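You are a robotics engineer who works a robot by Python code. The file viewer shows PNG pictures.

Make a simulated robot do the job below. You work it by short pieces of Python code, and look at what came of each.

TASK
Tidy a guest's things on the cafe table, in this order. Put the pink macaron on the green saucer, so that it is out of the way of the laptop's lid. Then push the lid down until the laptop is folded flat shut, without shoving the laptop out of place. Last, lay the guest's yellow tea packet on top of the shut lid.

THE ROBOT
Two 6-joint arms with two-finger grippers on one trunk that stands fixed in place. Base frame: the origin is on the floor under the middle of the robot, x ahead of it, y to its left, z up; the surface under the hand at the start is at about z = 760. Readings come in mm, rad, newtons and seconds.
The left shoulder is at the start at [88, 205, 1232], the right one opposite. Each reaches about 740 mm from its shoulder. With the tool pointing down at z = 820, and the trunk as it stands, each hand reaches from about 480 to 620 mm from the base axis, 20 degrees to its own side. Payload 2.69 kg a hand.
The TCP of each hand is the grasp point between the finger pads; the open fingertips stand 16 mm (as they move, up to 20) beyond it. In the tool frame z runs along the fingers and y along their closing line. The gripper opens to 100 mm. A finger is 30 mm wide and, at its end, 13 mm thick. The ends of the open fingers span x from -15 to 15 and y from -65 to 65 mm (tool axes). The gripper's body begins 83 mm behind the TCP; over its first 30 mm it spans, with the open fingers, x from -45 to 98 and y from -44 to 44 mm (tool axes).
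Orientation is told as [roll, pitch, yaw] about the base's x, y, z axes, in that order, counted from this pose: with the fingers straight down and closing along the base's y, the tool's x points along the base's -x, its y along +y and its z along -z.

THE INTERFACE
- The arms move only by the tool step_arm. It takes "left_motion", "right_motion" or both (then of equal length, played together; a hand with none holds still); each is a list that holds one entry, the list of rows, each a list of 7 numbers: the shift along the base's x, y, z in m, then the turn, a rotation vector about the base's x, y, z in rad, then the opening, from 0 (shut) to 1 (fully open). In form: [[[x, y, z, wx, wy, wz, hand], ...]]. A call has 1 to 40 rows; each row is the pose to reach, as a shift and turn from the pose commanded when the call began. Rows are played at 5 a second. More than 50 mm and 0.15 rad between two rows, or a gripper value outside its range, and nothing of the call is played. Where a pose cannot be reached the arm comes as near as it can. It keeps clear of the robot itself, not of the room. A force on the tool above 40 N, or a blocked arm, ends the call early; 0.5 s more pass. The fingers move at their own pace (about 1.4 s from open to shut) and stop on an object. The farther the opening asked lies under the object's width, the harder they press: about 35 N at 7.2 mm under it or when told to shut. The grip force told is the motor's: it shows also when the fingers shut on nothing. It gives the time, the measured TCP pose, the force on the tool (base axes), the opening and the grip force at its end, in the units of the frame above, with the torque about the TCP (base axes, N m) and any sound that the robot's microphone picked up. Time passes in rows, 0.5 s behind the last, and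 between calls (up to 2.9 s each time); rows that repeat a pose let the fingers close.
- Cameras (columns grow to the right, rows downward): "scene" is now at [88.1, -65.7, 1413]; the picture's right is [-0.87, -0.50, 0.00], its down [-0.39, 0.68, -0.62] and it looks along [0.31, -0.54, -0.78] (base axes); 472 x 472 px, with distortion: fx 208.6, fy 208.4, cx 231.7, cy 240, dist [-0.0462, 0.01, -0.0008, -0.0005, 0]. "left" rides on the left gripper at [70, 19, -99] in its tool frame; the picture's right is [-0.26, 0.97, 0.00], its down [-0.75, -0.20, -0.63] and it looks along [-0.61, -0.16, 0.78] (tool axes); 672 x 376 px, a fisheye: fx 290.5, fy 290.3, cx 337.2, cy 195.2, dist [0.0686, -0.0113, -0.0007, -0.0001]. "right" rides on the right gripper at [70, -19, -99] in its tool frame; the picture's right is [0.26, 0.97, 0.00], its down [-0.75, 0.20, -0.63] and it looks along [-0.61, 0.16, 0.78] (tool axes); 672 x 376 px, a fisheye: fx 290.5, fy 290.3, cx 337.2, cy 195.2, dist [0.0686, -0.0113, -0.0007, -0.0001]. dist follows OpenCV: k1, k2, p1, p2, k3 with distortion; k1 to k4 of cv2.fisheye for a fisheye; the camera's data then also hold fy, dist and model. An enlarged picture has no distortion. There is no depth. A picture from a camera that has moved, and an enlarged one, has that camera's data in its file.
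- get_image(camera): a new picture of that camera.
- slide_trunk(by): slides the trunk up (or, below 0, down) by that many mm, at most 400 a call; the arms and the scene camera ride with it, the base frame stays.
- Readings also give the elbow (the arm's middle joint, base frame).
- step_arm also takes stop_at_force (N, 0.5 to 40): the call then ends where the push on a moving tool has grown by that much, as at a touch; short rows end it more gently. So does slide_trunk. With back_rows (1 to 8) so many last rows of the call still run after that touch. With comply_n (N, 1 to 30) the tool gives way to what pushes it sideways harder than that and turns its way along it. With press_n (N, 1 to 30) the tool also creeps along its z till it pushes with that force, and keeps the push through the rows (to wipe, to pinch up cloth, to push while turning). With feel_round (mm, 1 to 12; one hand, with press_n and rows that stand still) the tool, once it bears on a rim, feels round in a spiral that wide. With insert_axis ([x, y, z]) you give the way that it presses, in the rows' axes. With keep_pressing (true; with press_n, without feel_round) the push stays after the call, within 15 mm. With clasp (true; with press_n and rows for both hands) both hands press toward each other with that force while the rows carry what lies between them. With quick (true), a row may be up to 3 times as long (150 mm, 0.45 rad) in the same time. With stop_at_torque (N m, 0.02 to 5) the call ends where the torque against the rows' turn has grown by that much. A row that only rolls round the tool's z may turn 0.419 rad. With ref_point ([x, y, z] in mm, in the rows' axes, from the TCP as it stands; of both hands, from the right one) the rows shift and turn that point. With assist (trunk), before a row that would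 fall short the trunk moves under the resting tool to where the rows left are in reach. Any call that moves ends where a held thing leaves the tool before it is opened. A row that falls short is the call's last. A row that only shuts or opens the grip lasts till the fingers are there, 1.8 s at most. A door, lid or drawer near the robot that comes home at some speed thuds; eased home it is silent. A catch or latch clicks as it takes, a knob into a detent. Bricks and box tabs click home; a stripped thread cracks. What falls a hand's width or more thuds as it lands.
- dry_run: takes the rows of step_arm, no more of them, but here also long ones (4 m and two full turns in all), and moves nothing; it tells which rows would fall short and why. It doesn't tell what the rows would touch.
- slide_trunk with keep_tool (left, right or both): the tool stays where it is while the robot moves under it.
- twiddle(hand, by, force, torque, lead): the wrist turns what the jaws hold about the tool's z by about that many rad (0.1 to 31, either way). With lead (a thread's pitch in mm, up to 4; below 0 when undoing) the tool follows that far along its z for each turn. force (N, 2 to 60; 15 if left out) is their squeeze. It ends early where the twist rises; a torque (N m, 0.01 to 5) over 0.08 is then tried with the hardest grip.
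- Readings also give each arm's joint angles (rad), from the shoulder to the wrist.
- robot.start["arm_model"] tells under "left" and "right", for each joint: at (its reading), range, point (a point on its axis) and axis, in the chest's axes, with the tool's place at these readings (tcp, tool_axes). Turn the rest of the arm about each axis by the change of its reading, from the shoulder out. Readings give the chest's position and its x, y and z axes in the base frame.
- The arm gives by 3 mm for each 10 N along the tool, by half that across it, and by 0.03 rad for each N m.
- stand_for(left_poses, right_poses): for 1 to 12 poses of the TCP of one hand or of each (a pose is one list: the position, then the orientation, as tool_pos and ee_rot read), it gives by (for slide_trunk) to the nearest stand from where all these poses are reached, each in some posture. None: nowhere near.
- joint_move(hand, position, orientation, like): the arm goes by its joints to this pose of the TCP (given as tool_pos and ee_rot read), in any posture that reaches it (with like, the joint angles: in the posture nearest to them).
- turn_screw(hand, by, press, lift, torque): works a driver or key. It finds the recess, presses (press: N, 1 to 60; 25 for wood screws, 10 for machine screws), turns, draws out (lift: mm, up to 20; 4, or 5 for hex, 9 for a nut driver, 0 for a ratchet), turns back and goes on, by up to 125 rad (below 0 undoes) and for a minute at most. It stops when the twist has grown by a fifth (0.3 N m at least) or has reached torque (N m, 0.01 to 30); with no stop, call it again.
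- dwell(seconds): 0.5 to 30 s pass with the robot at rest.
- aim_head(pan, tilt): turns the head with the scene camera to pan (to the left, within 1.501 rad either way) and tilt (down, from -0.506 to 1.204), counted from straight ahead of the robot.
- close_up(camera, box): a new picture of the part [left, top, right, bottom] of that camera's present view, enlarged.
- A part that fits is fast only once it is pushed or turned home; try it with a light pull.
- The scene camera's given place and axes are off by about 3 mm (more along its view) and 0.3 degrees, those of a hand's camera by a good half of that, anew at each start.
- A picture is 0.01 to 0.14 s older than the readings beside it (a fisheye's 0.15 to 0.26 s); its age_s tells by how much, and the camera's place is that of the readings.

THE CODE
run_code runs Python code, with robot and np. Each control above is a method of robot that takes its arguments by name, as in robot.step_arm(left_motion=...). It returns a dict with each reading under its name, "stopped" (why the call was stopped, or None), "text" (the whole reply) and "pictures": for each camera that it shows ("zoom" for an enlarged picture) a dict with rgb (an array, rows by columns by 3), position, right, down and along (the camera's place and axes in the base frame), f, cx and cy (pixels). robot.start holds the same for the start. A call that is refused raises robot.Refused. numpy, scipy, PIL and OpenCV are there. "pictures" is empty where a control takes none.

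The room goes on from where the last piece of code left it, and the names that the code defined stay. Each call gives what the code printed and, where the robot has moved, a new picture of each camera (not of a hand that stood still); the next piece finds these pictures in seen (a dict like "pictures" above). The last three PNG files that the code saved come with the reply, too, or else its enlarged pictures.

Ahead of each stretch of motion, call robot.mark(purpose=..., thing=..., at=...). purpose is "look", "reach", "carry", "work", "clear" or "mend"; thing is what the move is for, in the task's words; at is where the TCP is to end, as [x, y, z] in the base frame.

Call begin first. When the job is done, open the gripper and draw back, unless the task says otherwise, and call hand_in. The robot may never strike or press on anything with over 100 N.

Request:
begin()

```text
The code runs in /workdir/runs/start0.
clock: 0.0
left_tool_pos: [522.5, -59.7, 1161.0]
left_ee_rot: [0.001, 0.001, 0.0]
left_ft_force: [-0.2, -0.3, 0.3]
left_moment: [-0.05, 0.03, 0.02]
left_opening: 99.8
left_grasp_force: 0.1
left_joint angles: [1.916, -0.019, 0.0, 0.099, -2.73, 1.878, -2.684]
left_elbow: [334.4, 85.1, 1322.6]
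right_tool_pos: [302.9, -434.8, 1290.2]
right_ee_rot: [0.0, 0.001, 0.0]
right_ft_force: [0.4, 1.0, 0.8]
right_moment: [-0.01, 0.02, 0.0]
right_opening: 99.9
right_grasp_force: 0.1
right_joint angles: [0.211, 2.492, 0.0, 1.637, 2.506, -1.719, 0.103]
right_elbow: [66.5, -385.2, 1437.4]
trunk travel left (down, up): [-766.0, 174.0]
chest position: [-1.1, 0.6, 1207.5]
chest axes: [[1.0, 0.0, -0.0001], [0.0, 1.0, 0.0002], [0.0001, -0.0002, 1.0]]
head pan, tilt: [-1.045, 0.897]
at 0 s; pictures: scene, right, left
```

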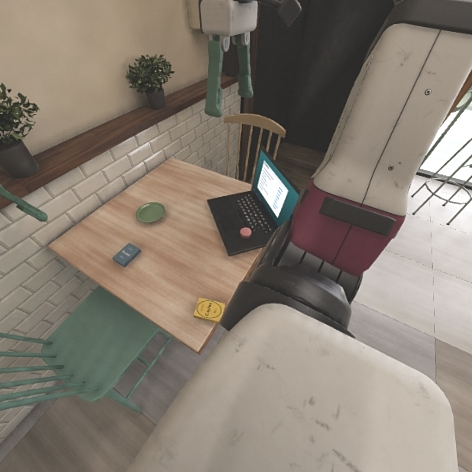

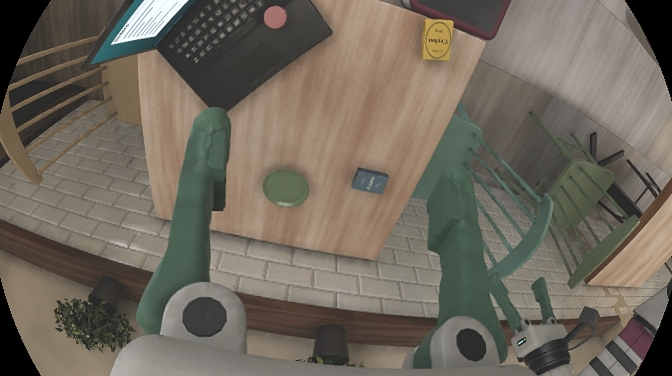

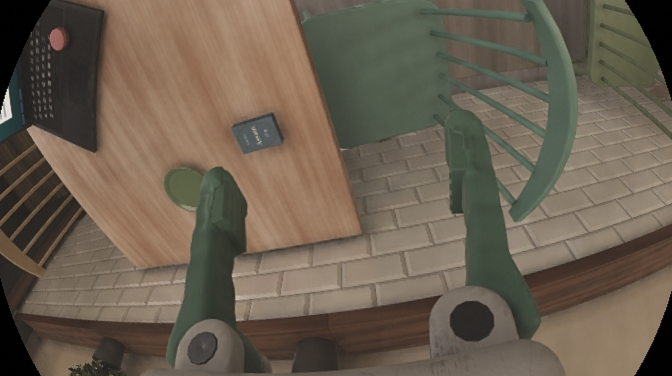

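```python
import json
s=robot.start
print(s.keys())
for k,v in s['pictures'].items():
    print(k,{a:(b if a!='rgb' else b.shape) for a,b in v.items()})
print(json.dumps(s['arm_model'],default=lambda x:np.array(x).tolist()))
z=robot.close_up(camera='scene',box=[190,140,310,260])
print({a:(b if a!='rgb' else b.shape) for a,b in z['pictures']['zoom'].items()})
Z1=z['pictures']['zoom']
z=robot.close_up(camera='right',box=[80,0,350,150])
Z2=z['pictures']['zoom']
print({a:(b if a!='rgb' else b.shape) for a,b in z['pictures']['zoom'].items()})
z=robot.close_up(camera='left',box=[0,0,160,160])
Z3=z['pictures']['zoom']
print({a:(b if a!='rgb' else b.shape) for a,b in z['pictures']['zoom'].items()})
```

```text
dict_keys(['stopped', 'text', 'clock', 'left_tool_pos', 'left_ee_rot', 'left_ft_force', 'left_moment', 'left_opening', 'left_grasp_force', 'left_joint angles', 'left_elbow', 'right_tool_pos', 'right_ee_rot', 'right_ft_force', 'right_moment', 'right_opening', 'right_grasp_force', 'right_joint angles', 'right_elbow', 'trunk travel left (down, up)', 'chest position', 'chest axes', 'head pan, tilt', 'pictures', 'arm_model'])
scene {'position': array([  88.1,  -65.7, 1413. ]), 'right': array([-0.8655, -0.501 ,  0.    ]), 'down': array([-0.3917,  0.6766, -0.6236]), 'along': array([ 0.3124, -0.5397, -0.7818]), 'f': 208.6, 'cx': 231.7, 'cy': 240.0, 'fy': 208.4, 'dist': array([-0.0462,  0.01  , -0.0008, -0.0005,  0.    ]), 'model': 'radial', 'age_s': 0.042, 'rgb': (472, 472, 3)}
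right {'position': array([ 229.8, -452.8, 1389.3]), 'right': array([-2.597e-01,  9.657e-01, -1.000e-04]), 'down': array([0.7504, 0.2018, 0.6294]), 'along': array([ 0.6078,  0.1634, -0.7772]), 'f': 290.5, 'cx': 337.2, 'cy': 195.2, 'fy': 290.3, 'dist': array([ 0.0686, -0.0113, -0.0007, -0.0001]), 'model': 'fisheye', 'age_s': 0.184, 'rgb': (376, 672, 3)}
left {'position': array([ 453.1,  -39.8, 1259. ]), 'right': array([ 2.585e-01,  9.660e-01, -9.000e-04]), 'down': array([ 0.7508, -0.2003,  0.6294]), 'along': array([ 0.6078, -0.1634, -0.7771]), 'f': 290.5, 'cx': 337.2, 'cy': 195.2, 'fy': 290.3, 'dist': array([ 0.0686, -0.0113, -0.0007, -0.0001]), 'model': 'fisheye', 'age_s': 0.192, 'rgb': (376, 672, 3)}
{"left": {"at": [1.91655, -0.01833, 0.0, 0.09983, -2.729, 1.87885, -2.68501], "range": [[-1.15192, 2.96706], [-0.40143, 2.56563], [0.0, 0.0], [0.03491, 2.51327], [-2.86234, 2.86234], [-2.00713, 2.00713], [-3.00197, 3.00197]], "point": [[69.8, 148.2, 0.0], [87.7, 205.0, 24.3], [164.8, 171.0, 42.9], [335.4, 84.0, 111.0], [411.5, 58.9, 109.8], [523.3, -59.4, 158.5], [523.3, -59.4, 103.5]], "axis": [[0.0, -0.9554, -0.2953], [-0.3391, -0.2778, 0.8988], [0.0, 0.0, 0.0], [-0.2944, -0.8761, -0.3819], [-0.8552, 0.4199, -0.3038], [0.4407, 0.8976, -0.0002], [-0.0005, 0.0005, 1.0]], "slides": [false, false, false, false, false, false, false], "tcp": [523.4, -59.5, -46.5], "tool_axes": [[-1.0, -0.0001, -0.0005], [-0.0001, 1.0, -0.0005], [0.0005, -0.0005, -1.0]]}, "right": {"at": [0.21118, 2.4932, 0.0, 1.6366, 2.50682, -1.71863, 0.10228], "range": [[-1.15192, 2.96706], [-0.40143, 2.56563], [0.0, 0.0], [0.03491, 2.51327], [-2.86234, 2.86234], [-2.00713, 2.00713], [-3.00197, 3.00197]], "point": [[69.8, -147.8, 0.1], [73.8, -211.9, 0.5], [63.3, -264.3, 68.2], [65.5, -385.0, 231.8], [138.0, -393.9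, 264.9], [301.3, -434.2, 288.6], [301.4, -434.2, 233.6]], "axis": [[0.0, -0.9553, 0.2957], [-0.9778, -0.062, -0.2003], [0.0, 0.0, 0.0], [-0.1704, 0.7918, 0.5866], [0.9837, 0.1017, 0.1484], [0.1029, -0.9947, -0.0001], [0.0011, 0.0002, -1.0]], "slides": [false, false, false, false, false, false, false], "tcp": [301.6, -434.2, 83.6], "tool_axes": [[-1.0, -0.0008, -0.0011], [-0.0008, 1.0, 0.0002], [0.0011, 0.0002, -1.0]]}}
{'position': array([  88.1,  -65.7, 1413. ]), 'right': array([-0.8655, -0.501 ,  0.    ]), 'down': array([-0.3917,  0.6766, -0.6236]), 'along': array([ 0.3124, -0.5397, -0.7818]), 'f': 807.7, 'cx': 163.3, 'cy': 393.6, 'age_s': 0.042, 'rgb': (472, 472, 3)}
{'position': array([ 229.8, -452.8, 1389.3]), 'right': array([-2.597e-01,  9.657e-01, -1.000e-04]), 'down': array([0.7504, 0.2018, 0.6294]), 'along': array([ 0.6078,  0.1634, -0.7772]), 'f': 469.0, 'cx': 648.2, 'cy': 618.9, 'age_s': 0.184, 'rgb': (672, 672, 3)}
{'position': array([ 453.1,  -39.8, 1259. ]), 'right': array([ 2.585e-01,  9.660e-01, -9.000e-04]), 'down': array([ 0.7508, -0.2003,  0.6294]), 'along': array([ 0.6078, -0.1634, -0.7771]), 'f': 334.5, 'cx': 717.1, 'cy': 717.1, 'age_s': 0.192, 'rgb': (672, 672, 3)}
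at 0 s; pictures: 002_zoom.png, 003_zoom.png, 004_zoom.png
```

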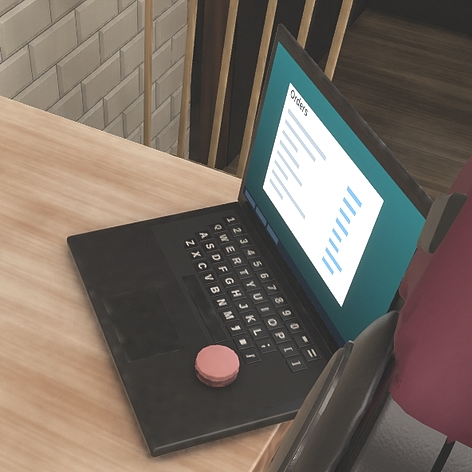

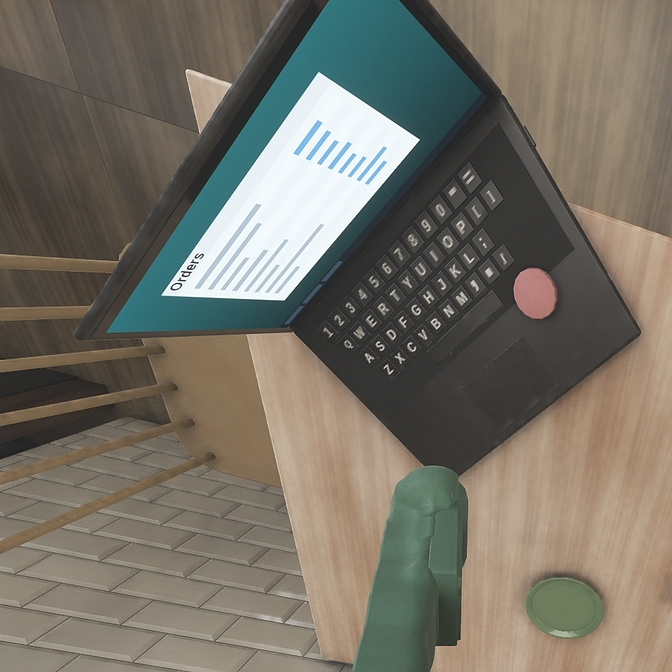

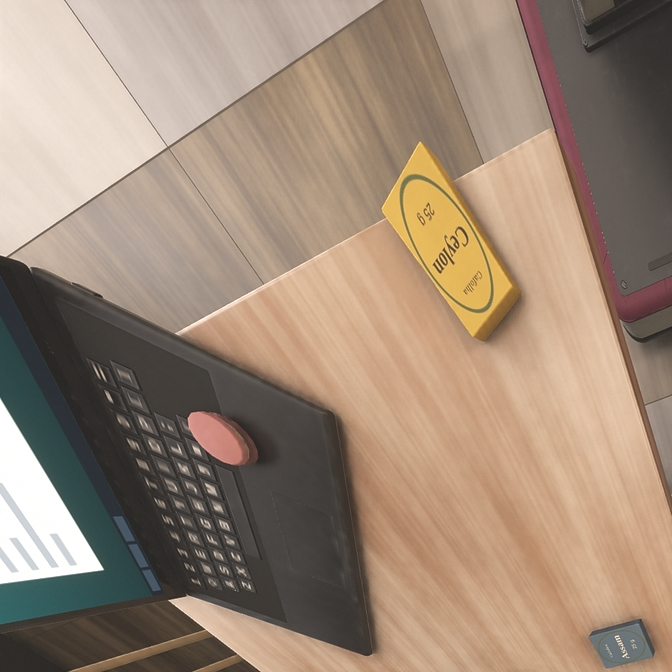

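```python
import cv2
from PIL import Image
from scipy.spatial.transform import Rotation as Rot
np.set_printoptions(precision=3,suppress=True,linewidth=150)
def ray(P,u,v):
    f=P['f'];fy=P.get('fy',f)
    K=np.array([[f,0,P['cx']],[0,fy,P['cy']],[0,0,1.]])
    pt=np.array([[[u,v]]],float)
    if P.get('model')=='fisheye': n=cv2.fisheye.undistortPoints(pt,K,np.array(P['dist'],float))[0,0]
    elif P.get('model')=='radial': n=cv2.undistortPoints(pt,K,np.array(P['dist'],float))[0,0]
    else: n=np.array([(u-P['cx'])/f,(v-P['cy'])/fy])
    d=np.array(P['right'])*n[0]+np.array(P['down'])*n[1]+np.array(P['along'])
    return np.array(P['position'],float),d/np.linalg.norm(d)
def onz(P,u,v,z):
    o,d=ray(P,u,v);return o+d*(z-o[2])/d[2]
def proj(P,X):
    X=np.atleast_2d(np.array(X,float))-P['position']
    c=np.stack([X@P['right'],X@P['down'],X@P['along']],1)
    f=P['f'];fy=P.get('fy',f)
    K=np.array([[f,0,P['cx']],[0,fy,P['cy']],[0,0,1.]])
    if P.get('model')=='fisheye': return cv2.fisheye.projectPoints(c[None],np.zeros(3),np.zeros(3),K,np.array(P['dist'],float))[0][0]
    D=np.array(P['dist'],float) if P.get('model')=='radial' else np.zeros(5)
    return cv2.projectPoints(c,np.zeros(3),np.zeros(3),K,D)[0][:,0]
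def tri(*obs):
    A=np.zeros((3,3));b=np.zeros(3);R=[]
    for P,u,v in obs:
        o,d=ray(P,u,v);M=np.eye(3)-np.outer(d,d);A+=M;b+=M@o;R.append((o,M))
    X=np.linalg.solve(A,b)
    return X,np.array([np.linalg.norm(M@(X-o)) for o,M in R])
def zoom(cam,box):
    return robot.close_up(camera=cam,box=box)['pictures']['zoom']
print('macaron top',tri((Z1,217,362),(Z2,535,293),(Z3,218,438)))
print('FL',tri((Z1,67,237),(Z3,369,654)))
print('FR',tri((Z1,151,451),(Z2,640,335),(Z3,331,411)))
print('lid TL',tri((Z1,279,24),(Z2,77,337)))
print('hinge L',tri((Z1,238,202),(Z2,293,331),(Z3,187,596)))
print('hinge R',tri((Z2,503,95),(Z3,32,268)))
print('white TL',tri((Z1,290,83),(Z2,162,296)))
print('white TR',tri((Z1,383.5,201),(Z2,318,72)))
print('white BR',tri((Z1,341,307),(Z2,420,140)))
print('white BL',tri((Z1,263,188),(Z2,285,301),(Z3,104,571)))
print('key1',tri((Z1,231,220),(Z2,328,332)))
print('key=',tri((Z1,311,354),(Z2,469,176),(Z3,99,372)))
S0=s['pictures']['scene'];R0=s['pictures']['right'];L0=s['pictures']['left']
print('table corner',tri((S0,48,245),(R0,378,258),(L0,361,232)))
print('table corner',tri((S0,171,158),(R0,154,215),(L0,141,268)))
print('table corner',tri((S0,198,351),(R0,486,41),(Z3,548,128)))
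print('saucer',tri((S0,151,213),(R0,286,187)))
Z4=zoom('scene',[170,270,250,350])
Z5=zoom('right',[395,0,480,85])
Z6=zoom('scene',[110,175,190,255])
```

```text
macaron top (array([ 306.72 , -556.024,  792.451]), array([2.587, 3.65 , 1.313]))
FL (array([ 560.385, -652.738,  775.945]), array([1.655, 1.655]))
FR (array([ 316.509, -439.355,  770.141]), array([3.716, 2.21 , 2.819]))
lid TL (array([ 392.396, -835.449,  998.548]), array([2.751, 2.751]))
hinge L (array([ 415.26 , -819.591,  774.108]), array([1.368, 3.519, 3.102]))
hinge R (array([ 169.288, -605.465,  768.505]), array([2.724, 2.724]))
white TL (array([ 358.518, -796.589,  962.45 ]), array([1.745, 1.745]))
white TR (array([ 207.687, -664.953,  961.044]), array([1.966, 1.966]))
white BR (array([ 219.198, -652.662,  833.223]), array([2.12, 2.12]))
white BL (array([ 372.171, -788.037,  831.724]), array([0.852, 3.242, 2.676]))
key1 (array([ 402.796, -776.959,  779.847]), array([2.094, 2.094]))
key= (array([ 232.909, -630.024,  775.7  ]), array([2.32 , 3.83 , 1.694]))
table corner (array([ 949.099, -117.257,  776.396]), array([4.91 , 8.514, 4.687]))
table corner (array([1004.415, -909.727,  731.85 ]), array([3.957, 5.824, 2.974]))
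table corner (array([ 226.058, -119.276,  758.403]), array([3.728, 5.825, 2.384]))
saucer (array([ 727.105, -462.884,  769.44 ]), array([3.361, 3.361]))
at 0 s; pictures: 005_zoom.png, 006_zoom.png, 007_zoom.png
```

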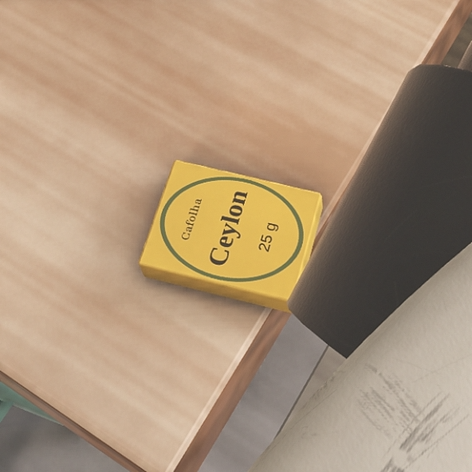

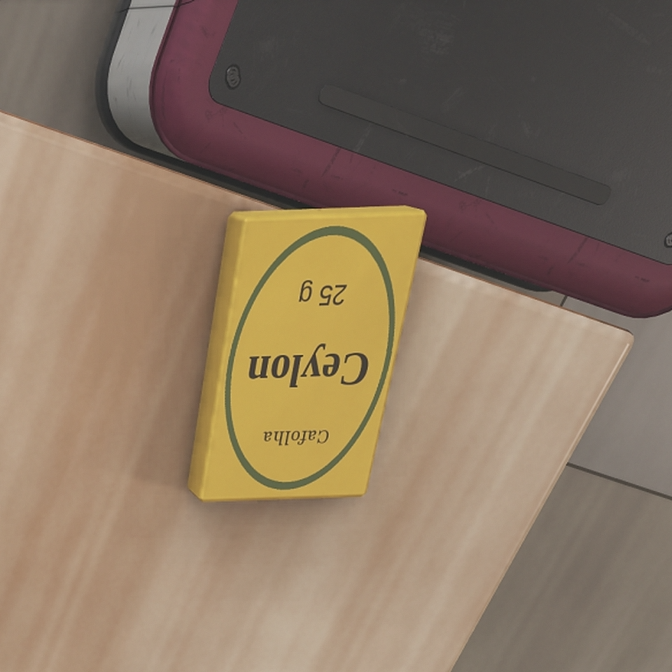

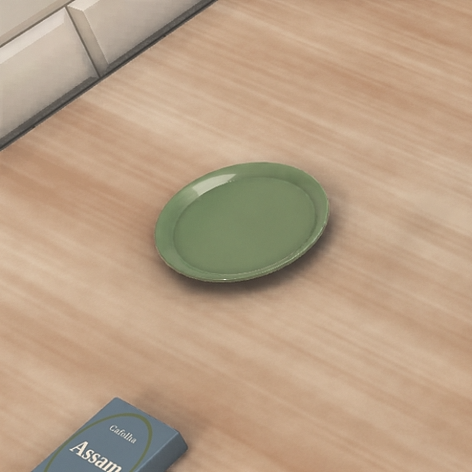

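```python
Z7=zoom('right',[235,135,340,240])
Z8=zoom('left',[140,135,250,245])
Z9=zoom('scene',[180,20,290,130])
```

```text
at 0 s; pictures: 008_zoom.png, 009_zoom.png, 010_zoom.png
```

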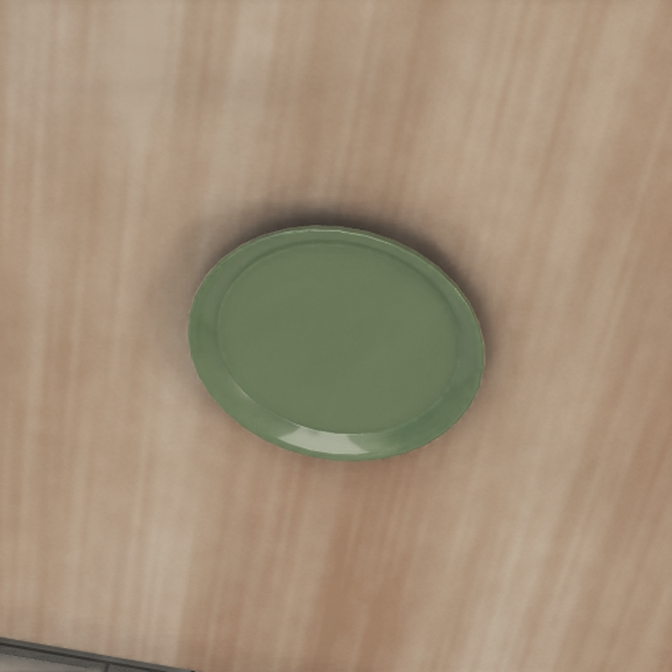

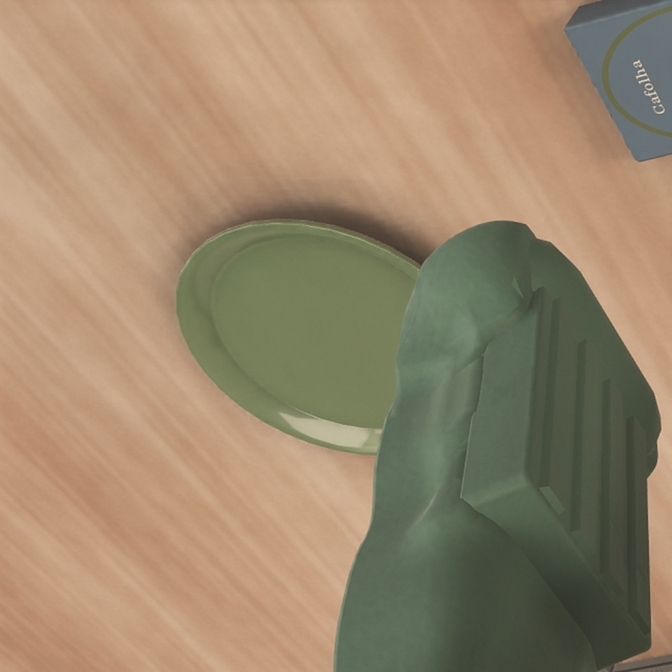

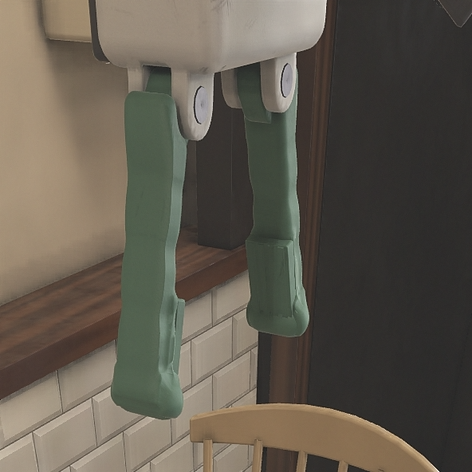

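```python
from scipy.optimize import least_squares
def fitcircle(obs,x0):
    def res(p):
        r=[]
        for P,pts in obs:
            for u,v in pts:
                X=onz(P,u,v,p[2]); r.append(np.hypot(*(X[:2]-p[:2]))-p[3])
        return np.array(r)
    o=least_squares(res,x0);return o.x,np.abs(o.fun).max()
def contour(mask):
    c,_=cv2.findContours(mask.astype(np.uint8),cv2.RETR_EXTERNAL,cv2.CHAIN_APPROX_NONE)
    return max(c,key=cv2.contourArea)[:,0]
def green(P):
    a=cv2.GaussianBlur(P['rgb'],(3,3),0).astype(int);return (a[...,1]>a[...,0]-6)&(a[...,1]>a[...,2]+14)
c6=contour(green(Z6))[::20];c7=contour(green(Z7))[::25]
c8=[(177,300),(190,260),(230,226),(280,219),(340,229),(400,255),(200,365),(250,414),(310,445),(365,454)]
print('saucer',fitcircle([(Z6,c6),(Z7,c7),(Z8,c8)],[727,-463,770,60]))
for P,c in [(Z6,c6),(Z7,c7),(Z8,c8)]:
    X=np.array([onz(P,u,v,772) for u,v in c])[:,:2]
    print(least_squares(lambda p:np.hypot(*(X-p[:2]).T)-p[2],[727,-463,60]).x)
print('tea')
tea=[tri((Z4,176,160),(Z5,202,496),(Z3,476,333)),tri((Z4,140,262),(Z5,365,493),(Z3,514,285)),tri((Z4,322,194),(Z5,243,213),(Z3,383,207)),tri((Z5,426,210),(Z3,420,142))]
for t in tea: print(t)
for P,pts in [(Z4,[(176,160),(140,262),(322,194)]),(Z5,[(202,496),(365,493),(243,213),(426,210)]),(Z3,[(476,333),(514,285),(383,207),(420,142)])]:
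    print(np.array([onz(P,u,v,780) for u,v in pts])[:,:2].ravel())
# arm model
AM=s['arm_model']
def fk(side,q,chest):
    m=AM[side];T=np.eye(4);pts=[]
    for i in range(7):
        ax=np.array(m['axis'][i],float);p=np.array(m['point'][i],float)
        pts.append(T[:3,:3]@p+T[:3,3]+chest)
        if np.linalg.norm(ax)<.5: continue
        R=Rot.from_rotvec(ax/np.linalg.norm(ax)*(q[i]-m['at'][i])).as_matrix()
        A=np.eye(4);A[:3,:3]=R;A[:3,3]=p-R@p;T=T@A
    return T[:3,:3]@np.array(m['tcp'])+T[:3,3]+chest,T[:3,:3]@np.array(m['tool_axes']).T,np.array(pts)
RD=np.diag([-1.,1,-1])
def Rrpy(r): return Rot.from_euler('xyz',r).as_matrix()@RD
def rpy(R): return Rot.from_matrix(R@RD).as_euler('xyz')
def Rty(tilt,yaw,roll=0): # fingers lean toward heading yaw by tilt (deg)
    return Rrpy(np.radians([roll,-tilt,yaw]))
idx=[0,1,3,4,5,6]
def ik(side,p,R,chest,q0):
    rg=np.array(AM[side]['range'])[idx]
    def res(x):
        q=np.zeros(7);q[idx]=x;a,B,_=fk(side,q,chest)
        return np.r_[a-p,200*Rot.from_matrix(B@R.T).as_rotvec()]
    o=least_squares(res,np.clip(np.array(q0)[idx],rg[:,0]+1e-3,rg[:,1]-1e-3),bounds=(rg[:,0],rg[:,1]),max_nfev=60)
    q=np.zeros(7);q[idx]=o.x;return q,np.linalg.norm(o.fun)
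rng=np.random.default_rng(0)
def iks(side,p,R,chest,n=16):
    rg=np.array(AM[side]['range']);out=[];best=1e9
    for k in range(n):
        q,e=ik(side,np.array(p,float),R,chest,rng.uniform(rg[:,0],rg[:,1]));best=min(best,e)
        if e<.5 and not any(np.abs(q-o).max()<.05 for o in out): out.append(q)
    return out,best
print(Rty(50,-20))
for t in [30,35,40,45,50,55,60]:
    for xy in [(727,-463),(710,-456)]:
        r=robot.stand_for(right_poses=[[*xy,787,*rpy(Rty(t,-21))]])
        print(t,xy,r['text'])
```

```text
saucer (array([ 727.142, -463.263,  777.879,   64.333]), np.float64(5.55066543820773))
[ 735.978 -466.012   65.152]
[ 728.625 -463.403   64.844]
[ 736.068 -467.105   66.229]
tea
(array([ 310.415, -245.536,  776.344]), array([3.928, 3.153, 2.822]))
(array([ 294.341, -190.5  ,  777.59 ]), array([3.109, 3.359, 2.285]))
(array([ 230.595, -270.821,  775.86 ]), array([3.225, 3.388, 1.981]))
(array([ 213.096, -214.99 ,  775.137]), array([2.535, 2.535]))
[ 312.348 -247.351  295.968 -192.294  232.597 -271.222]
[ 306.777 -247.034  290.753 -191.204  227.228 -272.199  211.119 -215.376]
[ 312.309 -240.985  296.701 -187.811  233.652 -266.825  217.872 -214.299]
[[-0.604  0.342  0.72 ]
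 [ 0.22   0.94  -0.262]
 [-0.766  0.    -0.643]]
30 (727, -463) by: None
30 (710, -456) by: None
35 (727, -463) by: None
35 (710, -456) by: None
40 (727, -463) by: None
40 (710, -456) by: None
45 (727, -463) by: None
45 (710, -456) by: None
50 (727, -463) by: None
50 (710, -456) by: None
55 (727, -463) by: None
55 (710, -456) by: None
60 (727, -463) by: None
60 (710, -456) by: -300.0
at 0 s; pictures: scene
```

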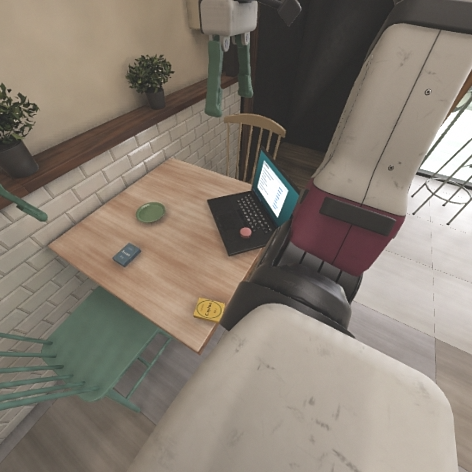

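```python
C0=np.array(s['chest position'])
hd=np.radians(-21.7);e=np.array([np.cos(hd),np.sin(hd),0])
SC=np.array([732,-465,785.])
rg=np.array(AM['right']['range'])[idx]
def maxreach(t,dz,yaw=-21.7,elb=0.05,z=785):
    R=Rty(t,yaw);best=None
    lo=np.r_[rg[:,0],-300];hi=np.r_[rg[:,1],100];lo[2]=elb
    for k in range(3):
        def res(x):
            q=np.zeros(7);q[idx]=x[:6];a,B,_=fk('right',q,C0+[0,0,dz])
            return np.r_[a-(np.r_[SC[:2],z]+e*x[6]),200*Rot.from_matrix(B@R.T).as_rotvec(),0.02*(x[6]-100)]
        x0=np.r_[1.5,0.6,0.3,rng.uniform(-2.8,2.8),rng.uniform(-1,1),rng.uniform(-3,3),-50]
        x0=np.clip(x0,lo+1e-3,hi-1e-3)
        o=least_squares(res,x0,bounds=(lo,hi),x_scale=[1]*6+[200],max_nfev=60)
        if best is None or o.cost<best.cost: best=o
    return best.x
for t in [40,45,50,55,60,65,70]:
    print(t,[ (dz,round(maxreach(t,dz)[6])) for dz in [-260,-300,-340]],maxreach(t,-310))
```

```text
40 [(-260, -32), (-300, -32), (-340, -39)] [  1.408   0.577   0.262   0.227  -1.06    0.171 -32.52 ]
45 [(-260, -20), (-300, -19), (-340, -21)] [  1.387   0.57    0.257   0.211  -0.947   0.184 -18.99 ]
50 [(-260, -9), (-300, -7), (-340, -11)] [ 1.363  0.562  0.251  0.19  -0.832  0.203 -6.853]
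55 [(-260, -3), (-300, 3), (-340, 4)] [ 1.338  0.553  0.244  0.163 -0.713  0.228  3.704]
60 [(-260, -20), (-300, 12), (-340, 13)] [ 1.31   0.543  0.234  0.124 -0.592  0.267 12.492]
65 [(-260, 13), (-300, 18), (-340, 21)] [ 1.281  0.532  0.221  0.063 -0.466  0.326 19.312]
70 [(-260, 15), (-300, 23), (-340, 24)] [ 1.249  0.521  0.202 -0.044 -0.334  0.434 23.906]
at 0 s; pictures: none, as the robot has not moved
```

```python
Z10=zoom('scene',[226,212,266,252])
Z11=zoom('left',[30,10,90,70])
Z12=zoom('right',[410,150,510,250])
```

```text
at 0 s; pictures: 026_zoom.png, 027_zoom.png, 028_zoom.png
```

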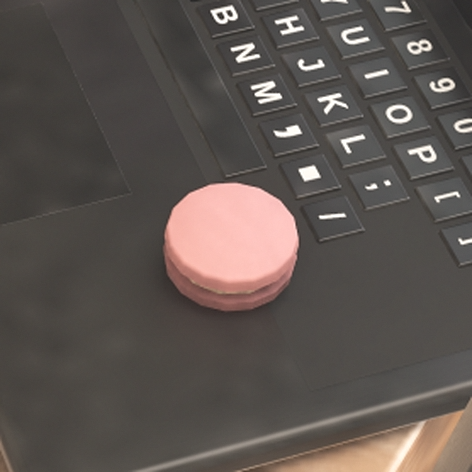

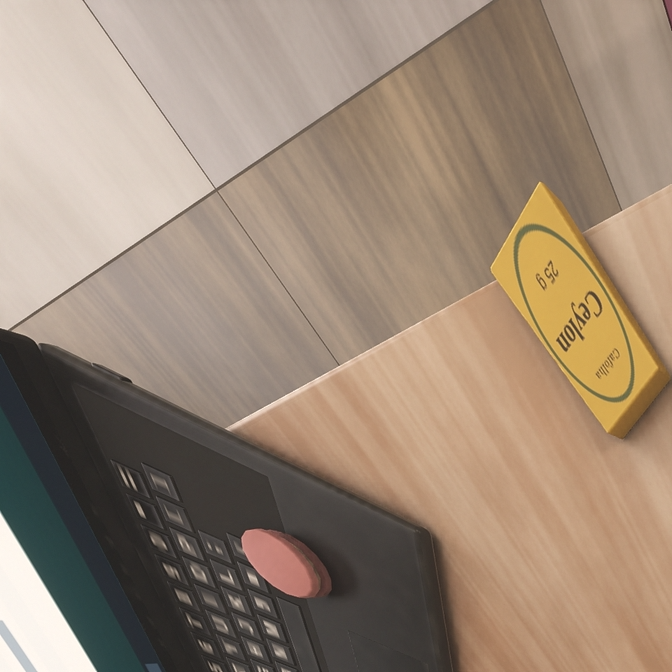

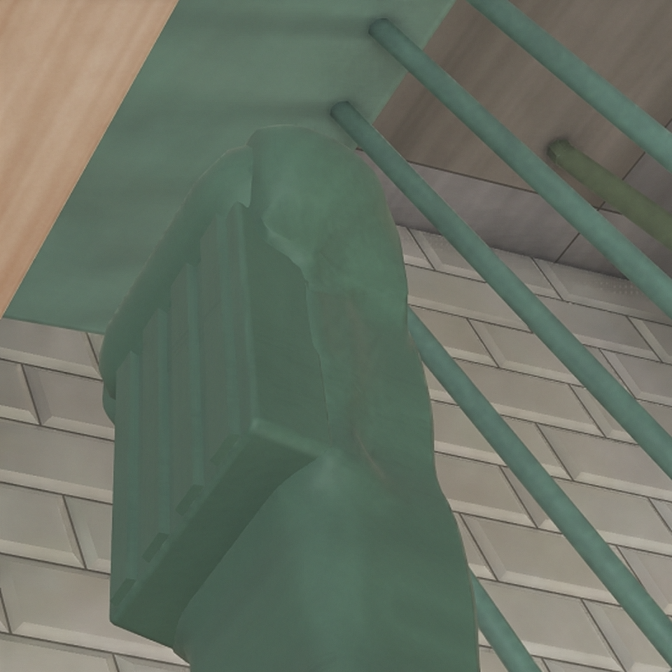

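```python
p0=np.array(s['right_tool_pos']);Rr0=Rrpy(s['right_ee_rot'])
for a,b in [((243,203),(118,365)),((255,425),(113,620))]:
    o=least_squares(lambda p:np.r_[proj(Z12,p0+Rr0@p)[0]-a,proj(Z12,p0+Rr0@(p*[-1,1,1]))[0]-b],[12,50,0.]);print(o.x,o.fun)
    for y in [48,50,52]:
        out=[]
        for uv in (a,b):
            oo,d=ray(Z12,*uv);oo=Rr0.T@(oo-p0);d=Rr0.T@d;out.append(oo+d*(y-oo[1])/d[1])
        print(y,out)
for uv in [(248,242),(290,243),(250,313),(291,318),(248,326),(298,337)]:
    oo,d=ray(Z9,*uv);oo=Rr0.T@(oo-p0);d=Rr0.T@d;print(uv,oo+d*(-50-oo[1])/d[1])
pts=[(165,232),(175,205),(200,187),(228,182),(262,189),(290,213),(298,240),(288,266),(262,281),(225,282),(190,270),(170,252)]
X=np.array([onz(Z10,u,v,792) for u,v in pts])[:,:2]
print(least_squares(lambda p:np.hypot(*(X-p[:2]).T)-p[2],[307,-556,20]).x)
a=onz(Z10,235,283,792)
for z in [770,772,774,776]: print(a,onz(Z10,235,310,z))
def row(p,R,g,pc,Rc): return [*((np.array(p)-pc)/1000),*Rot.from_matrix(R@Rc.T).as_rotvec(),g]
for t in [45,50,55]:
    for back in [30,20,10]:
        p=SC-e*back+[0,0,290]
        r=robot.dry_run(right_motion=[[row(p-e*100+[0,0,50],Rty(t,-21.7),1,p0,Rr0),row(p,Rty(t,-21.7),1,p0,Rr0)]])
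        print(t,back,r['text'])
```

```text
[10.025 56.104 14.176] [-7.472 -4.754  8.13   5.173]
48 [array([17.336, 48.   ,  0.66 ]), array([-1.6  , 48.   ,  3.214])]
50 [array([15.644, 50.   ,  3.68 ]), array([-3.867, 50.   ,  6.313])]
52 [array([13.951, 52.   ,  6.701]), array([-6.133, 52.   ,  9.411])]
[ 10.613  46.543 -16.959] [-0.353 -0.255  0.393  0.284]
48 [array([  9.224,  48.   , -15.133]), array([-12.536,  48.   , -15.027])]
50 [array([  7.286,  50.   , -12.591]), array([-15.134,  50.   , -12.481])]
52 [array([  5.347,  52.   , -10.049]), array([-17.732,  52.   ,  -9.936])]
(248, 242) [-13.833 -50.    -17.673]
(290, 243) [  7.512 -50.    -19.652]
(250, 313) [-11.995 -50.      9.271]
(291, 318) [ 10.024 -50.      8.214]
(248, 326) [-12.944 -50.     14.71 ]
(298, 337) [ 14.27  -50.     15.252]
[ 309.544 -558.337   22.39 ]
[ 298.457 -539.347  792.   ] [ 300.418 -545.632  770.   ]
[ 298.457 -539.347  792.   ] [ 299.757 -544.139  772.   ]
[ 298.457 -539.347  792.   ] [ 299.097 -542.646  774.   ]
[ 298.457 -539.347  792.   ] [ 298.437 -541.154  776.   ]
45 30 right hand would fall short: row 1, 2 (row 1: joint 2 at its end (1 is at the shoulder); short by 263.0 mm and 0.646 rad; another posture of the arm reaches the last pose; with assist the robot looks for a place from which the rows are in reach)
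45 20 right hand would fall short: row 1, 2 (row 1: joint 2 at its end (1 is at the shoulder); short by 281.0 mm and 0.663 rad; another posture of the arm reaches the last pose; with assist the robot looks for a place from which the rows are in reach)
45 10 right hand would fall short: row 1, 2 (row 1: joint 2 at its end (1 is at the shoulder); short by 296.0 mm and 0.698 rad; no clear posture reaches the last pose from here; it does with the tool turned by [-0.192, -0.489, 0.0] rad about the base axes; with assist the robot looks for a place from which the rows are in reach)
50 30 right hand would fall short: row 1, 2 (row 1: joint 2 at its end (1 is at the shoulder); short by 231.0 mm and 0.611 rad; another posture of the arm reaches the last pose; with assist the robot looks for a place from which the rows are in reach)
50 20 right hand would fall short: row 1, 2 (row 1: joint 2 at its end (1 is at the shoulder); short by 258.0 mm and 0.681 rad; another posture of the arm reaches the last pose; with assist the robot looks for a place from which the rows are in reach)
50 10 right hand would fall short: row 1, 2 (row 1: joint 2 at its end (1 is at the shoulder); short by 275.0 mm and 0.716 rad; another posture of the arm reaches the last pose; with assist the robot looks for a place from which the rows are in reach)
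55 30 right hand would fall short: row 1, 2 (row 1: joint 2 at its end (1 is at the shoulder); short by 199.0 mm and 0.559 rad; another posture of the arm reaches the last pose; with assist the robot looks for a place from which the rows are in reach)
55 20 right hand would fall short: row 1, 2 (row 1: joint 2 at its end (1 is at the shoulder); short by 225.0 mm and 0.628 rad; another posture of the arm reaches the last pose; with assist the robot looks for a place from which the rows are in reach)
55 10 right hand would fall short: row 1, 2 (row 1: joint 2 at its end (1 is at the shoulder); short by 241.0 mm and 0.681 rad; another posture of the arm reaches the last pose; with assist the robot looks for a place from which the rows are in reach)
at 0 s; pictures: scene
```

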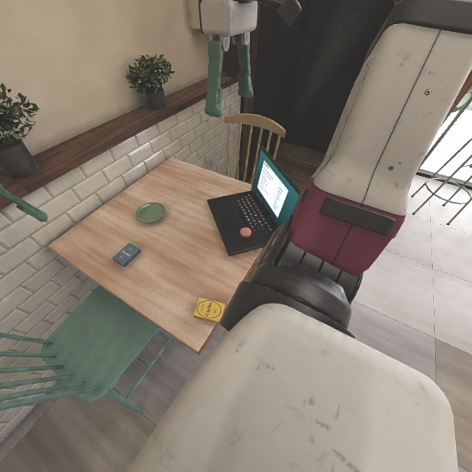

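```python
MC=np.array([308.,-557,797])
HR=np.array([169.,-605,776]);u=np.array([0.753,-0.658,0]);u/=np.linalg.norm(u);n=np.array([-u[1],u[0],0]);zz=np.array([0,0,1.])
def show(name,p,R,dz):
    sol,b=iks('right',p,R,C0+[0,0,dz],n=14)
    print(name,'dz',dz,'best',round(b,1))
    for q in sol:
        _,_,pts=fk('right',q,C0+[0,0,dz]);print('   ',q,'elbow',pts[3].round(),'wrist',pts[5].round())
show('saucer',SC-e*12,Rty(50,-21.7),-290)
for dz in [-290,-150]:
    for yaw in [-58,-41,-22]:
        show('mac %d'%yaw,MC,Rty(50,yaw),dz)
def lidpt(th,r=200,off=12,sa=140):
    th=np.radians(th);return HR+u*sa+r*(n*np.cos(th)+zz*np.sin(th))+off*(-n*np.sin(th)+zz*np.cos(th))
for dz in [-290,-120]:
    for th in [105,45,0]:
        show('lid %d'%th,lidpt(th)+[0,0,15],Rty(20,-41),dz)
    show('tea',[262,-230,782],Rty(0,17),dz)
print('chair',tri((L0,516,217),(R0,497,277)))
for z in [800,900]: print([onz(L0,*uv,z) for uv in [(516,217),(560,130),(535,5)]])
```

```text
saucer dz -290 best 0.0
    [ 1.203  0.553  0.     0.519  0.189 -0.938  0.259] elbow [ 356. -299.  879.] wrist [ 575. -402.  917.]
mac -58 dz -290 best 50.9
mac -41 dz -290 best 78.1
mac -22 dz -290 best 109.3
mac -58 dz -150 best 0.0
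    [-0.514  1.092  0.     2.194  0.057 -1.345  1.597] elbow [ -16. -462.  940.] wrist [ 225. -424.  929.]
    [-0.506  1.673  0.     2.062 -2.67   1.147 -1.276] elbow [  56. -499. 1083.] wrist [ 225. -424.  929.]
mac -41 dz -150 best 0.0
    [-0.871  1.442  0.     2.103 -0.104 -0.823  1.934] elbow [ -20. -488. 1048.] wrist [ 189. -454.  929.]
mac -22 dz -150 best 10.8
lid 105 dz -290 best 17.3
lid 45 dz -290 best 0.0
    [ 0.303  1.972  0.     1.493  1.732 -1.626  0.689] elbow [  92. -474. 1037.] wrist [ 309. -551. 1134.]
    [-0.093  2.126  0.     0.939 -1.107  1.467 -3.   ] elbow [ 101. -457. 1067.] wrist [ 309. -551. 1134.]
    [ 0.708  1.733  0.     0.991 -1.88   1.904 -2.965] elbow [ 128. -486.  995.] wrist [ 309. -551. 1134.]
lid 0 dz -290 best 0.0
    [-0.375  2.225  0.     1.804  1.828 -0.856  0.998] elbow [ 124. -444. 1078.] wrist [ 353. -500.  996.]
    [ 0.297  1.606  0.     1.344 -1.775  1.561 -2.598] elbow [ 123. -495.  939.] wrist [ 353. -500.  996.]
    [ 0.149  1.665  0.     1.848  1.404 -1.501  1.032] elbow [ 107. -496.  949.] wrist [ 353. -500.  996.]
tea dz -290 best 13.4
lid 105 dz -120 best 4.0
lid 45 dz -120 best 5.2
lid 0 dz -120 best 0.0
    [ 0.062  1.096  0.     1.764  0.841 -1.499  0.897] elbow [ 110. -467.  958.] wrist [ 353. -500.  996.]
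    [ 0.109  1.27   0.     1.337 -2.064  1.303 -2.596] elbow [ 116. -485. 1006.] wrist [ 353. -500.  996.]
tea dz -120 best 25.2
chair (array([725.257, 123.651, 998.131]), array([21.555, 21.555]))
[array([990.346, 266.615, 800.   ]), array([764.239, 342.906, 800.   ]), array([516.955, 268.271, 800.   ])]
[array([873.299, 199.858, 900.   ]), array([696.453, 259.528, 900.   ]), array([503.043, 201.153, 900.   ])]
at 0 s; pictures: none, as the robot has not moved
```

```python
m=AM['right']
AX=np.array(m['axis'],float)[idx];AX/=np.linalg.norm(AX,axis=1)[:,None]
PT=np.array(m['point'],float)[idx];AT=np.array(m['at'])[idx];TCP0=np.array(m['tcp']);TA=np.array(m['tool_axes']).T
KS=np.array([[[0,-a[2],a[1]],[a[2],0,-a[0]],[-a[1],a[0],0]] for a in AX])
def fkv(Q,dz=0):
    Q=np.atleast_2d(Q);N=len(Q);R=np.tile(np.eye(3),(N,1,1));t=np.tile(C0+[0,0,dz],(N,1)).astype(float);P=[];A=[]
    for i in range(6):
        P.append(R@PT[i]+t);A.append(R@AX[i]);d=(Q[:,i]-AT[i])[:,None,None]
        Ri=np.eye(3)+np.sin(d)*KS[i]+(1-np.cos(d))*(KS[i]@KS[i])
        R=R@Ri;t=P[-1]-R@PT[i]
    return R@TCP0+t,R@TA,np.stack(P,1),np.stack(A,1)
def ikv(p,R,dz,Q,it=60):
    Q=np.atleast_2d(np.array(Q,float)).copy()
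    for k in range(it):
        a,B,P,A=fkv(Q,dz)
        er=np.concatenate([np.array(p)-a,200*Rot.from_matrix(R@B.transpose(0,2,1)).as_rotvec()],1)
        if np.abs(er).max()<.02: break
        J=np.concatenate([np.cross(A,a[:,None]-P),200*A],2).transpose(0,2,1)
        dq=(J.transpose(0,2,1)@np.linalg.solve(J@J.transpose(0,2,1)+9*np.eye(6),er[...,None]))[...,0]
        dq/=np.maximum(1,np.abs(dq).max(1)/.35)[:,None]
        Q=np.clip(Q+dq,rg[:,0],rg[:,1])
    return Q,np.linalg.norm(er,axis=1)
def alliks(p,R,dz,N=60):
    Q,er=ikv(p,R,dz,rng.uniform(rg[:,0],rg[:,1],(N,6)));out=[]
    for q in Q[er<.3]:
        if not any(np.abs(q-o).max()<.05 for o in out): out.append(q)
    return out
def marg(q): return np.minimum(q-rg[:,0],rg[:,1]-q).min()
def sing(q):
    a,B,P,A=fkv(q);J=np.concatenate([np.cross(A,a[:,None]-P),200*A],2)[0]
    return np.linalg.svd(J)[1][-1]*np.sign(np.linalg.det(J))
def show(name,p,R,dz,fam=True):
    for q in alliks(p,R,dz):
        if fam and q[4]>0: continue
        P=fkv(q,dz)[2][0];print(name,dz,q.round(2),'m %.2f s %.0f'%(marg(q),sing(q)),'el',P[2].round(),'wr',P[4].round())
q0=np.array(s['right_joint angles'])[idx];print('start',sing(q0))
show('saucer',SC-e*12,Rty(50,-21.7),-290)
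for dz in [0,-100,-200,-290]:
    for yaw in [-90,-75,-60,-45,-30]: show('mac %d'%yaw,MC,Rty(50,yaw),dz)
for dz in [100,0,-60]:
    for t,yaw in [(0,17),(0,-163),(0,-73),(-20,17)]: show('tea %d %d'%(t,yaw),[262,-230,782],Rty(t,yaw),dz,False)
```

```text
start 44.82348620314798
saucer -290 [ 1.2   0.55  0.52  0.19 -0.94  0.26] m 0.48 s -25 el [ 356. -299.  879.] wr [ 575. -402.  917.]
mac -90 0 [-0.07  0.45  1.46 -0.43 -1.42  1.65] m 0.59 s -92 el [  76. -336.  947.] wr [ 308. -400.  929.]
mac -75 0 [-0.2   0.48  1.58 -0.41 -1.21  1.51] m 0.80 s -85 el [  35. -343.  953.] wr [ 267. -405.  929.]
mac -60 0 [-0.32  0.54  1.64 -0.35 -0.97  1.38] m 0.83 s -75 el [  -0. -357.  967.] wr [ 229. -421.  929.]
mac -45 0 [-0.43  0.62  1.65 -0.25 -0.7   1.25] m 0.73 s -62 el [ -27. -374.  988.] wr [ 197. -446.  929.]
mac -30 0 [-0.49  0.71  1.61 -0.07 -0.42  1.03] m 0.66 s -47 el [ -41. -393. 1010.] wr [ 172. -478.  929.]
mac -90 -100 [-0.08  0.62  1.84 -0.26 -1.77  1.54] m 0.24 s -81 el [  73. -379.  873.] wr [ 308. -400.  929.]
mac -75 -100 [-0.24  0.69  1.97 -0.19 -1.56  1.46] m 0.44 s -76 el [  29. -394.  887.] wr [ 267. -405.  929.]
mac -60 -100 [-0.41  0.81  2.04 -0.1  -1.3   1.41] m 0.48 s -72 el [ -13. -416.  920.] wr [ 229. -421.  929.]
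mac -45 -100 [-0.58  0.96  2.03 -0.05 -0.96  1.41] m 0.48 s -65 el [ -43. -440.  967.] wr [ 197. -446.  929.]
mac -30 -100 [-0.72  1.11  1.94 -0.08 -0.57  1.45] m 0.43 s -48 el [ -55. -459. 1015.] wr [ 172. -478.  929.]
mac -90 -200 [-0.98  2.39  2.21  0.84 -1.14  2.92] m 0.08 s 56 el [ 188. -430. 1144.] wr [ 308. -400.  929.]
mac -75 -200 [-0.29  1.14  2.27  0.22 -1.81  1.72] m 0.20 s -29 el [  35. -473.  889.] wr [ 267. -405.  929.]
mac -75 -200 [-0.92  2.07  2.28  0.49 -1.26  2.64] m 0.23 s 35 el [ 116. -475. 1110.] wr [ 267. -405.  929.]
tea 0 17 100 [-0.23 -0.2   1.74 -0.18 -1.52 -0.4 ] m 0.21 s -89 el [  35. -155. 1026.] wr [ 262. -230.  987.]
tea 0 -163 100 [-0.23 -0.2   1.74 -0.18 -1.52  2.75] m 0.21 s -89 el [  35. -155. 1026.] wr [ 262. -230.  987.]
tea 0 -73 100 [-0.23 -0.2   1.74 -0.18 -1.52  1.18] m 0.21 s -89 el [  35. -155. 1026.] wr [ 262. -230.  987.]
tea -20 17 100 [ 0.   -0.17  1.45 -0.27 -1.79 -0.28] m 0.22 s -97 el [  97. -163. 1024.] wr [ 329. -209.  975.]
tea 0 17 0 [-0.19  0.33  2.11 -2.79  1.9   2.97] m 0.03 s 71 el [  38. -306.  936.] wr [ 262. -230.  987.]
tea 0 17 0 [-0.19 -0.27  2.13 -0.28 -1.93 -0.5 ] m 0.08 s -64 el [  47. -135.  930.] wr [ 262. -230.  987.]
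tea 0 -163 0 [-0.19 -0.27  2.13 -0.28 -1.93  2.64] m 0.08 s -64 el [  47. -135.  930.] wr [ 262. -230.  987.]
tea 0 -163 0 [-0.19  0.33  2.11 -2.79  1.9  -0.17] m 0.07 s 71 el [  38. -306.  936.] wr [ 262. -230.  987.]
tea 0 -73 0 [-0.19  0.33  2.11 -2.79  1.9  -1.74] m 0.07 s 71 el [  38. -306.  936.] wr [ 262. -230.  987.]
tea 0 -73 0 [-0.19 -0.27  2.13 -0.28 -1.93  1.07] m 0.08 s -64 el [  47. -135.  930.] wr [ 262. -230.  987.]
at 0 s; pictures: none, as the robot has not moved
```

```python
def fam(p,R,dz,q=None):
    seeds=[[0,0.8,1.5,0,-1.2,1.2],[0.5,1.2,0.8,0.5,-1.4,0.8],[-0.3,1.3,1.2,0.5,-1,1]] if q is None else [q]
    Q,er=ikv(p,R,dz,seeds)
    ok=[x for x,e_ in zip(Q,er) if e_<.3 and sing(x)<0 and x[4]<0]
    return ok[0] if ok else None
for sa in [100,150]:
  for dz in [-200,-130,-60,0]:
    for t,yaw in [(35,-41),(50,-41),(35,-60),(50,-60),(65,-41)]:
        out=[]
        for th in [108,90,60,30,0]:
            q=fam(lidpt(th,sa=sa)+[0,0,20+(45 if th>100 else 0)],Rty(t,yaw),dz)
            out.append('   --    ' if q is None else '%.2f/%4.0f'%(marg(q),sing(q)))
        print(sa,dz,t,yaw,*out)
```

```text
100 -200 35 -41    --        --        --        --        --    
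100 -200 50 -41    --        --        --        --     0.24/ -14
100 -200 35 -60    --        --        --        --     0.29/ -31
100 -200 50 -60    --        --        --        --     0.21/ -44
100 -200 65 -41    --        --        --        --     0.29/ -45
100 -130 35 -41    --        --        --        --     0.39/ -49
100 -130 50 -41    --        --        --        --     0.39/ -61
100 -130 35 -60    --        --        --        --     0.30/ -55
100 -130 50 -60    --        --        --        --     0.43/ -71
100 -130 65 -41    --        --        --        --     0.49/ -72
100 -60 35 -41    --        --        --        --     0.58/ -77
100 -60 50 -41    --        --        --     0.36/ -32 0.61/ -86
100 -60 35 -60    --        --        --     0.37/ -36 0.48/ -80
100 -60 50 -60    --        --        --     0.36/ -51 0.68/ -87
100 -60 65 -41    --        --        --     0.44/ -56 0.77/ -54
100 0 35 -41    --        --        --     0.48/ -58 0.78/ -91
100 0 50 -41    --        --        --     0.50/ -71 0.85/ -73
100 0 35 -60    --        --        --     0.49/ -62 0.68/ -94
100 0 50 -60    --        --        --     0.54/ -77 0.82/ -81
100 0 65 -41    --        --     0.17/ -19 0.64/ -60 0.86/ -34
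150 -200 35 -41    --        --        --        --     0.51/ -36
150 -200 50 -41    --        --        --        --     0.43/ -40
150 -200 35 -60    --        --        --        --     0.28/ -49
150 -200 50 -60    --        --        --        --     0.34/ -58
150 -200 65 -41    --        --        --        --     0.47/ -59
150 -130 35 -41    --        --        --        --     0.62/ -65
150 -130 50 -41    --        --        --        --     0.58/ -74
150 -130 35 -60    --        --        --     0.52/ -27 0.39/ -70
150 -130 50 -60    --        --        --     0.43/ -35 0.53/ -81
150 -130 65 -41    --        --        --     0.48/ -16 0.67/ -74
150 -60 35 -41    --        --        --     0.58/ -45 0.79/ -87
150 -60 50 -41    --        --        --     0.54/ -53 0.80/ -86
150 -60 35 -60    --        --        --     0.48/ -55 0.57/ -90
150 -60 50 -60    --        --        --     0.53/ -65 0.76/ -90
150 -60 65 -41    --        --        --     0.61/ -67 0.95/ -52
150 0 35 -41    --        --        --     0.70/ -73 0.95/ -91
150 0 50 -41    --        --        --     0.69/ -84 0.99/ -70
150 0 35 -60    --        --     0.63/ -19 0.56/ -76 0.77/ -97
150 0 50 -60    --        --     0.60/ -38 0.69/ -86 0.89/ -78
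150 0 65 -41    --        --     0.45/ -33 0.81/ -59 0.93/ -29
at 0 s; pictures: none, as the robot has not moved
```

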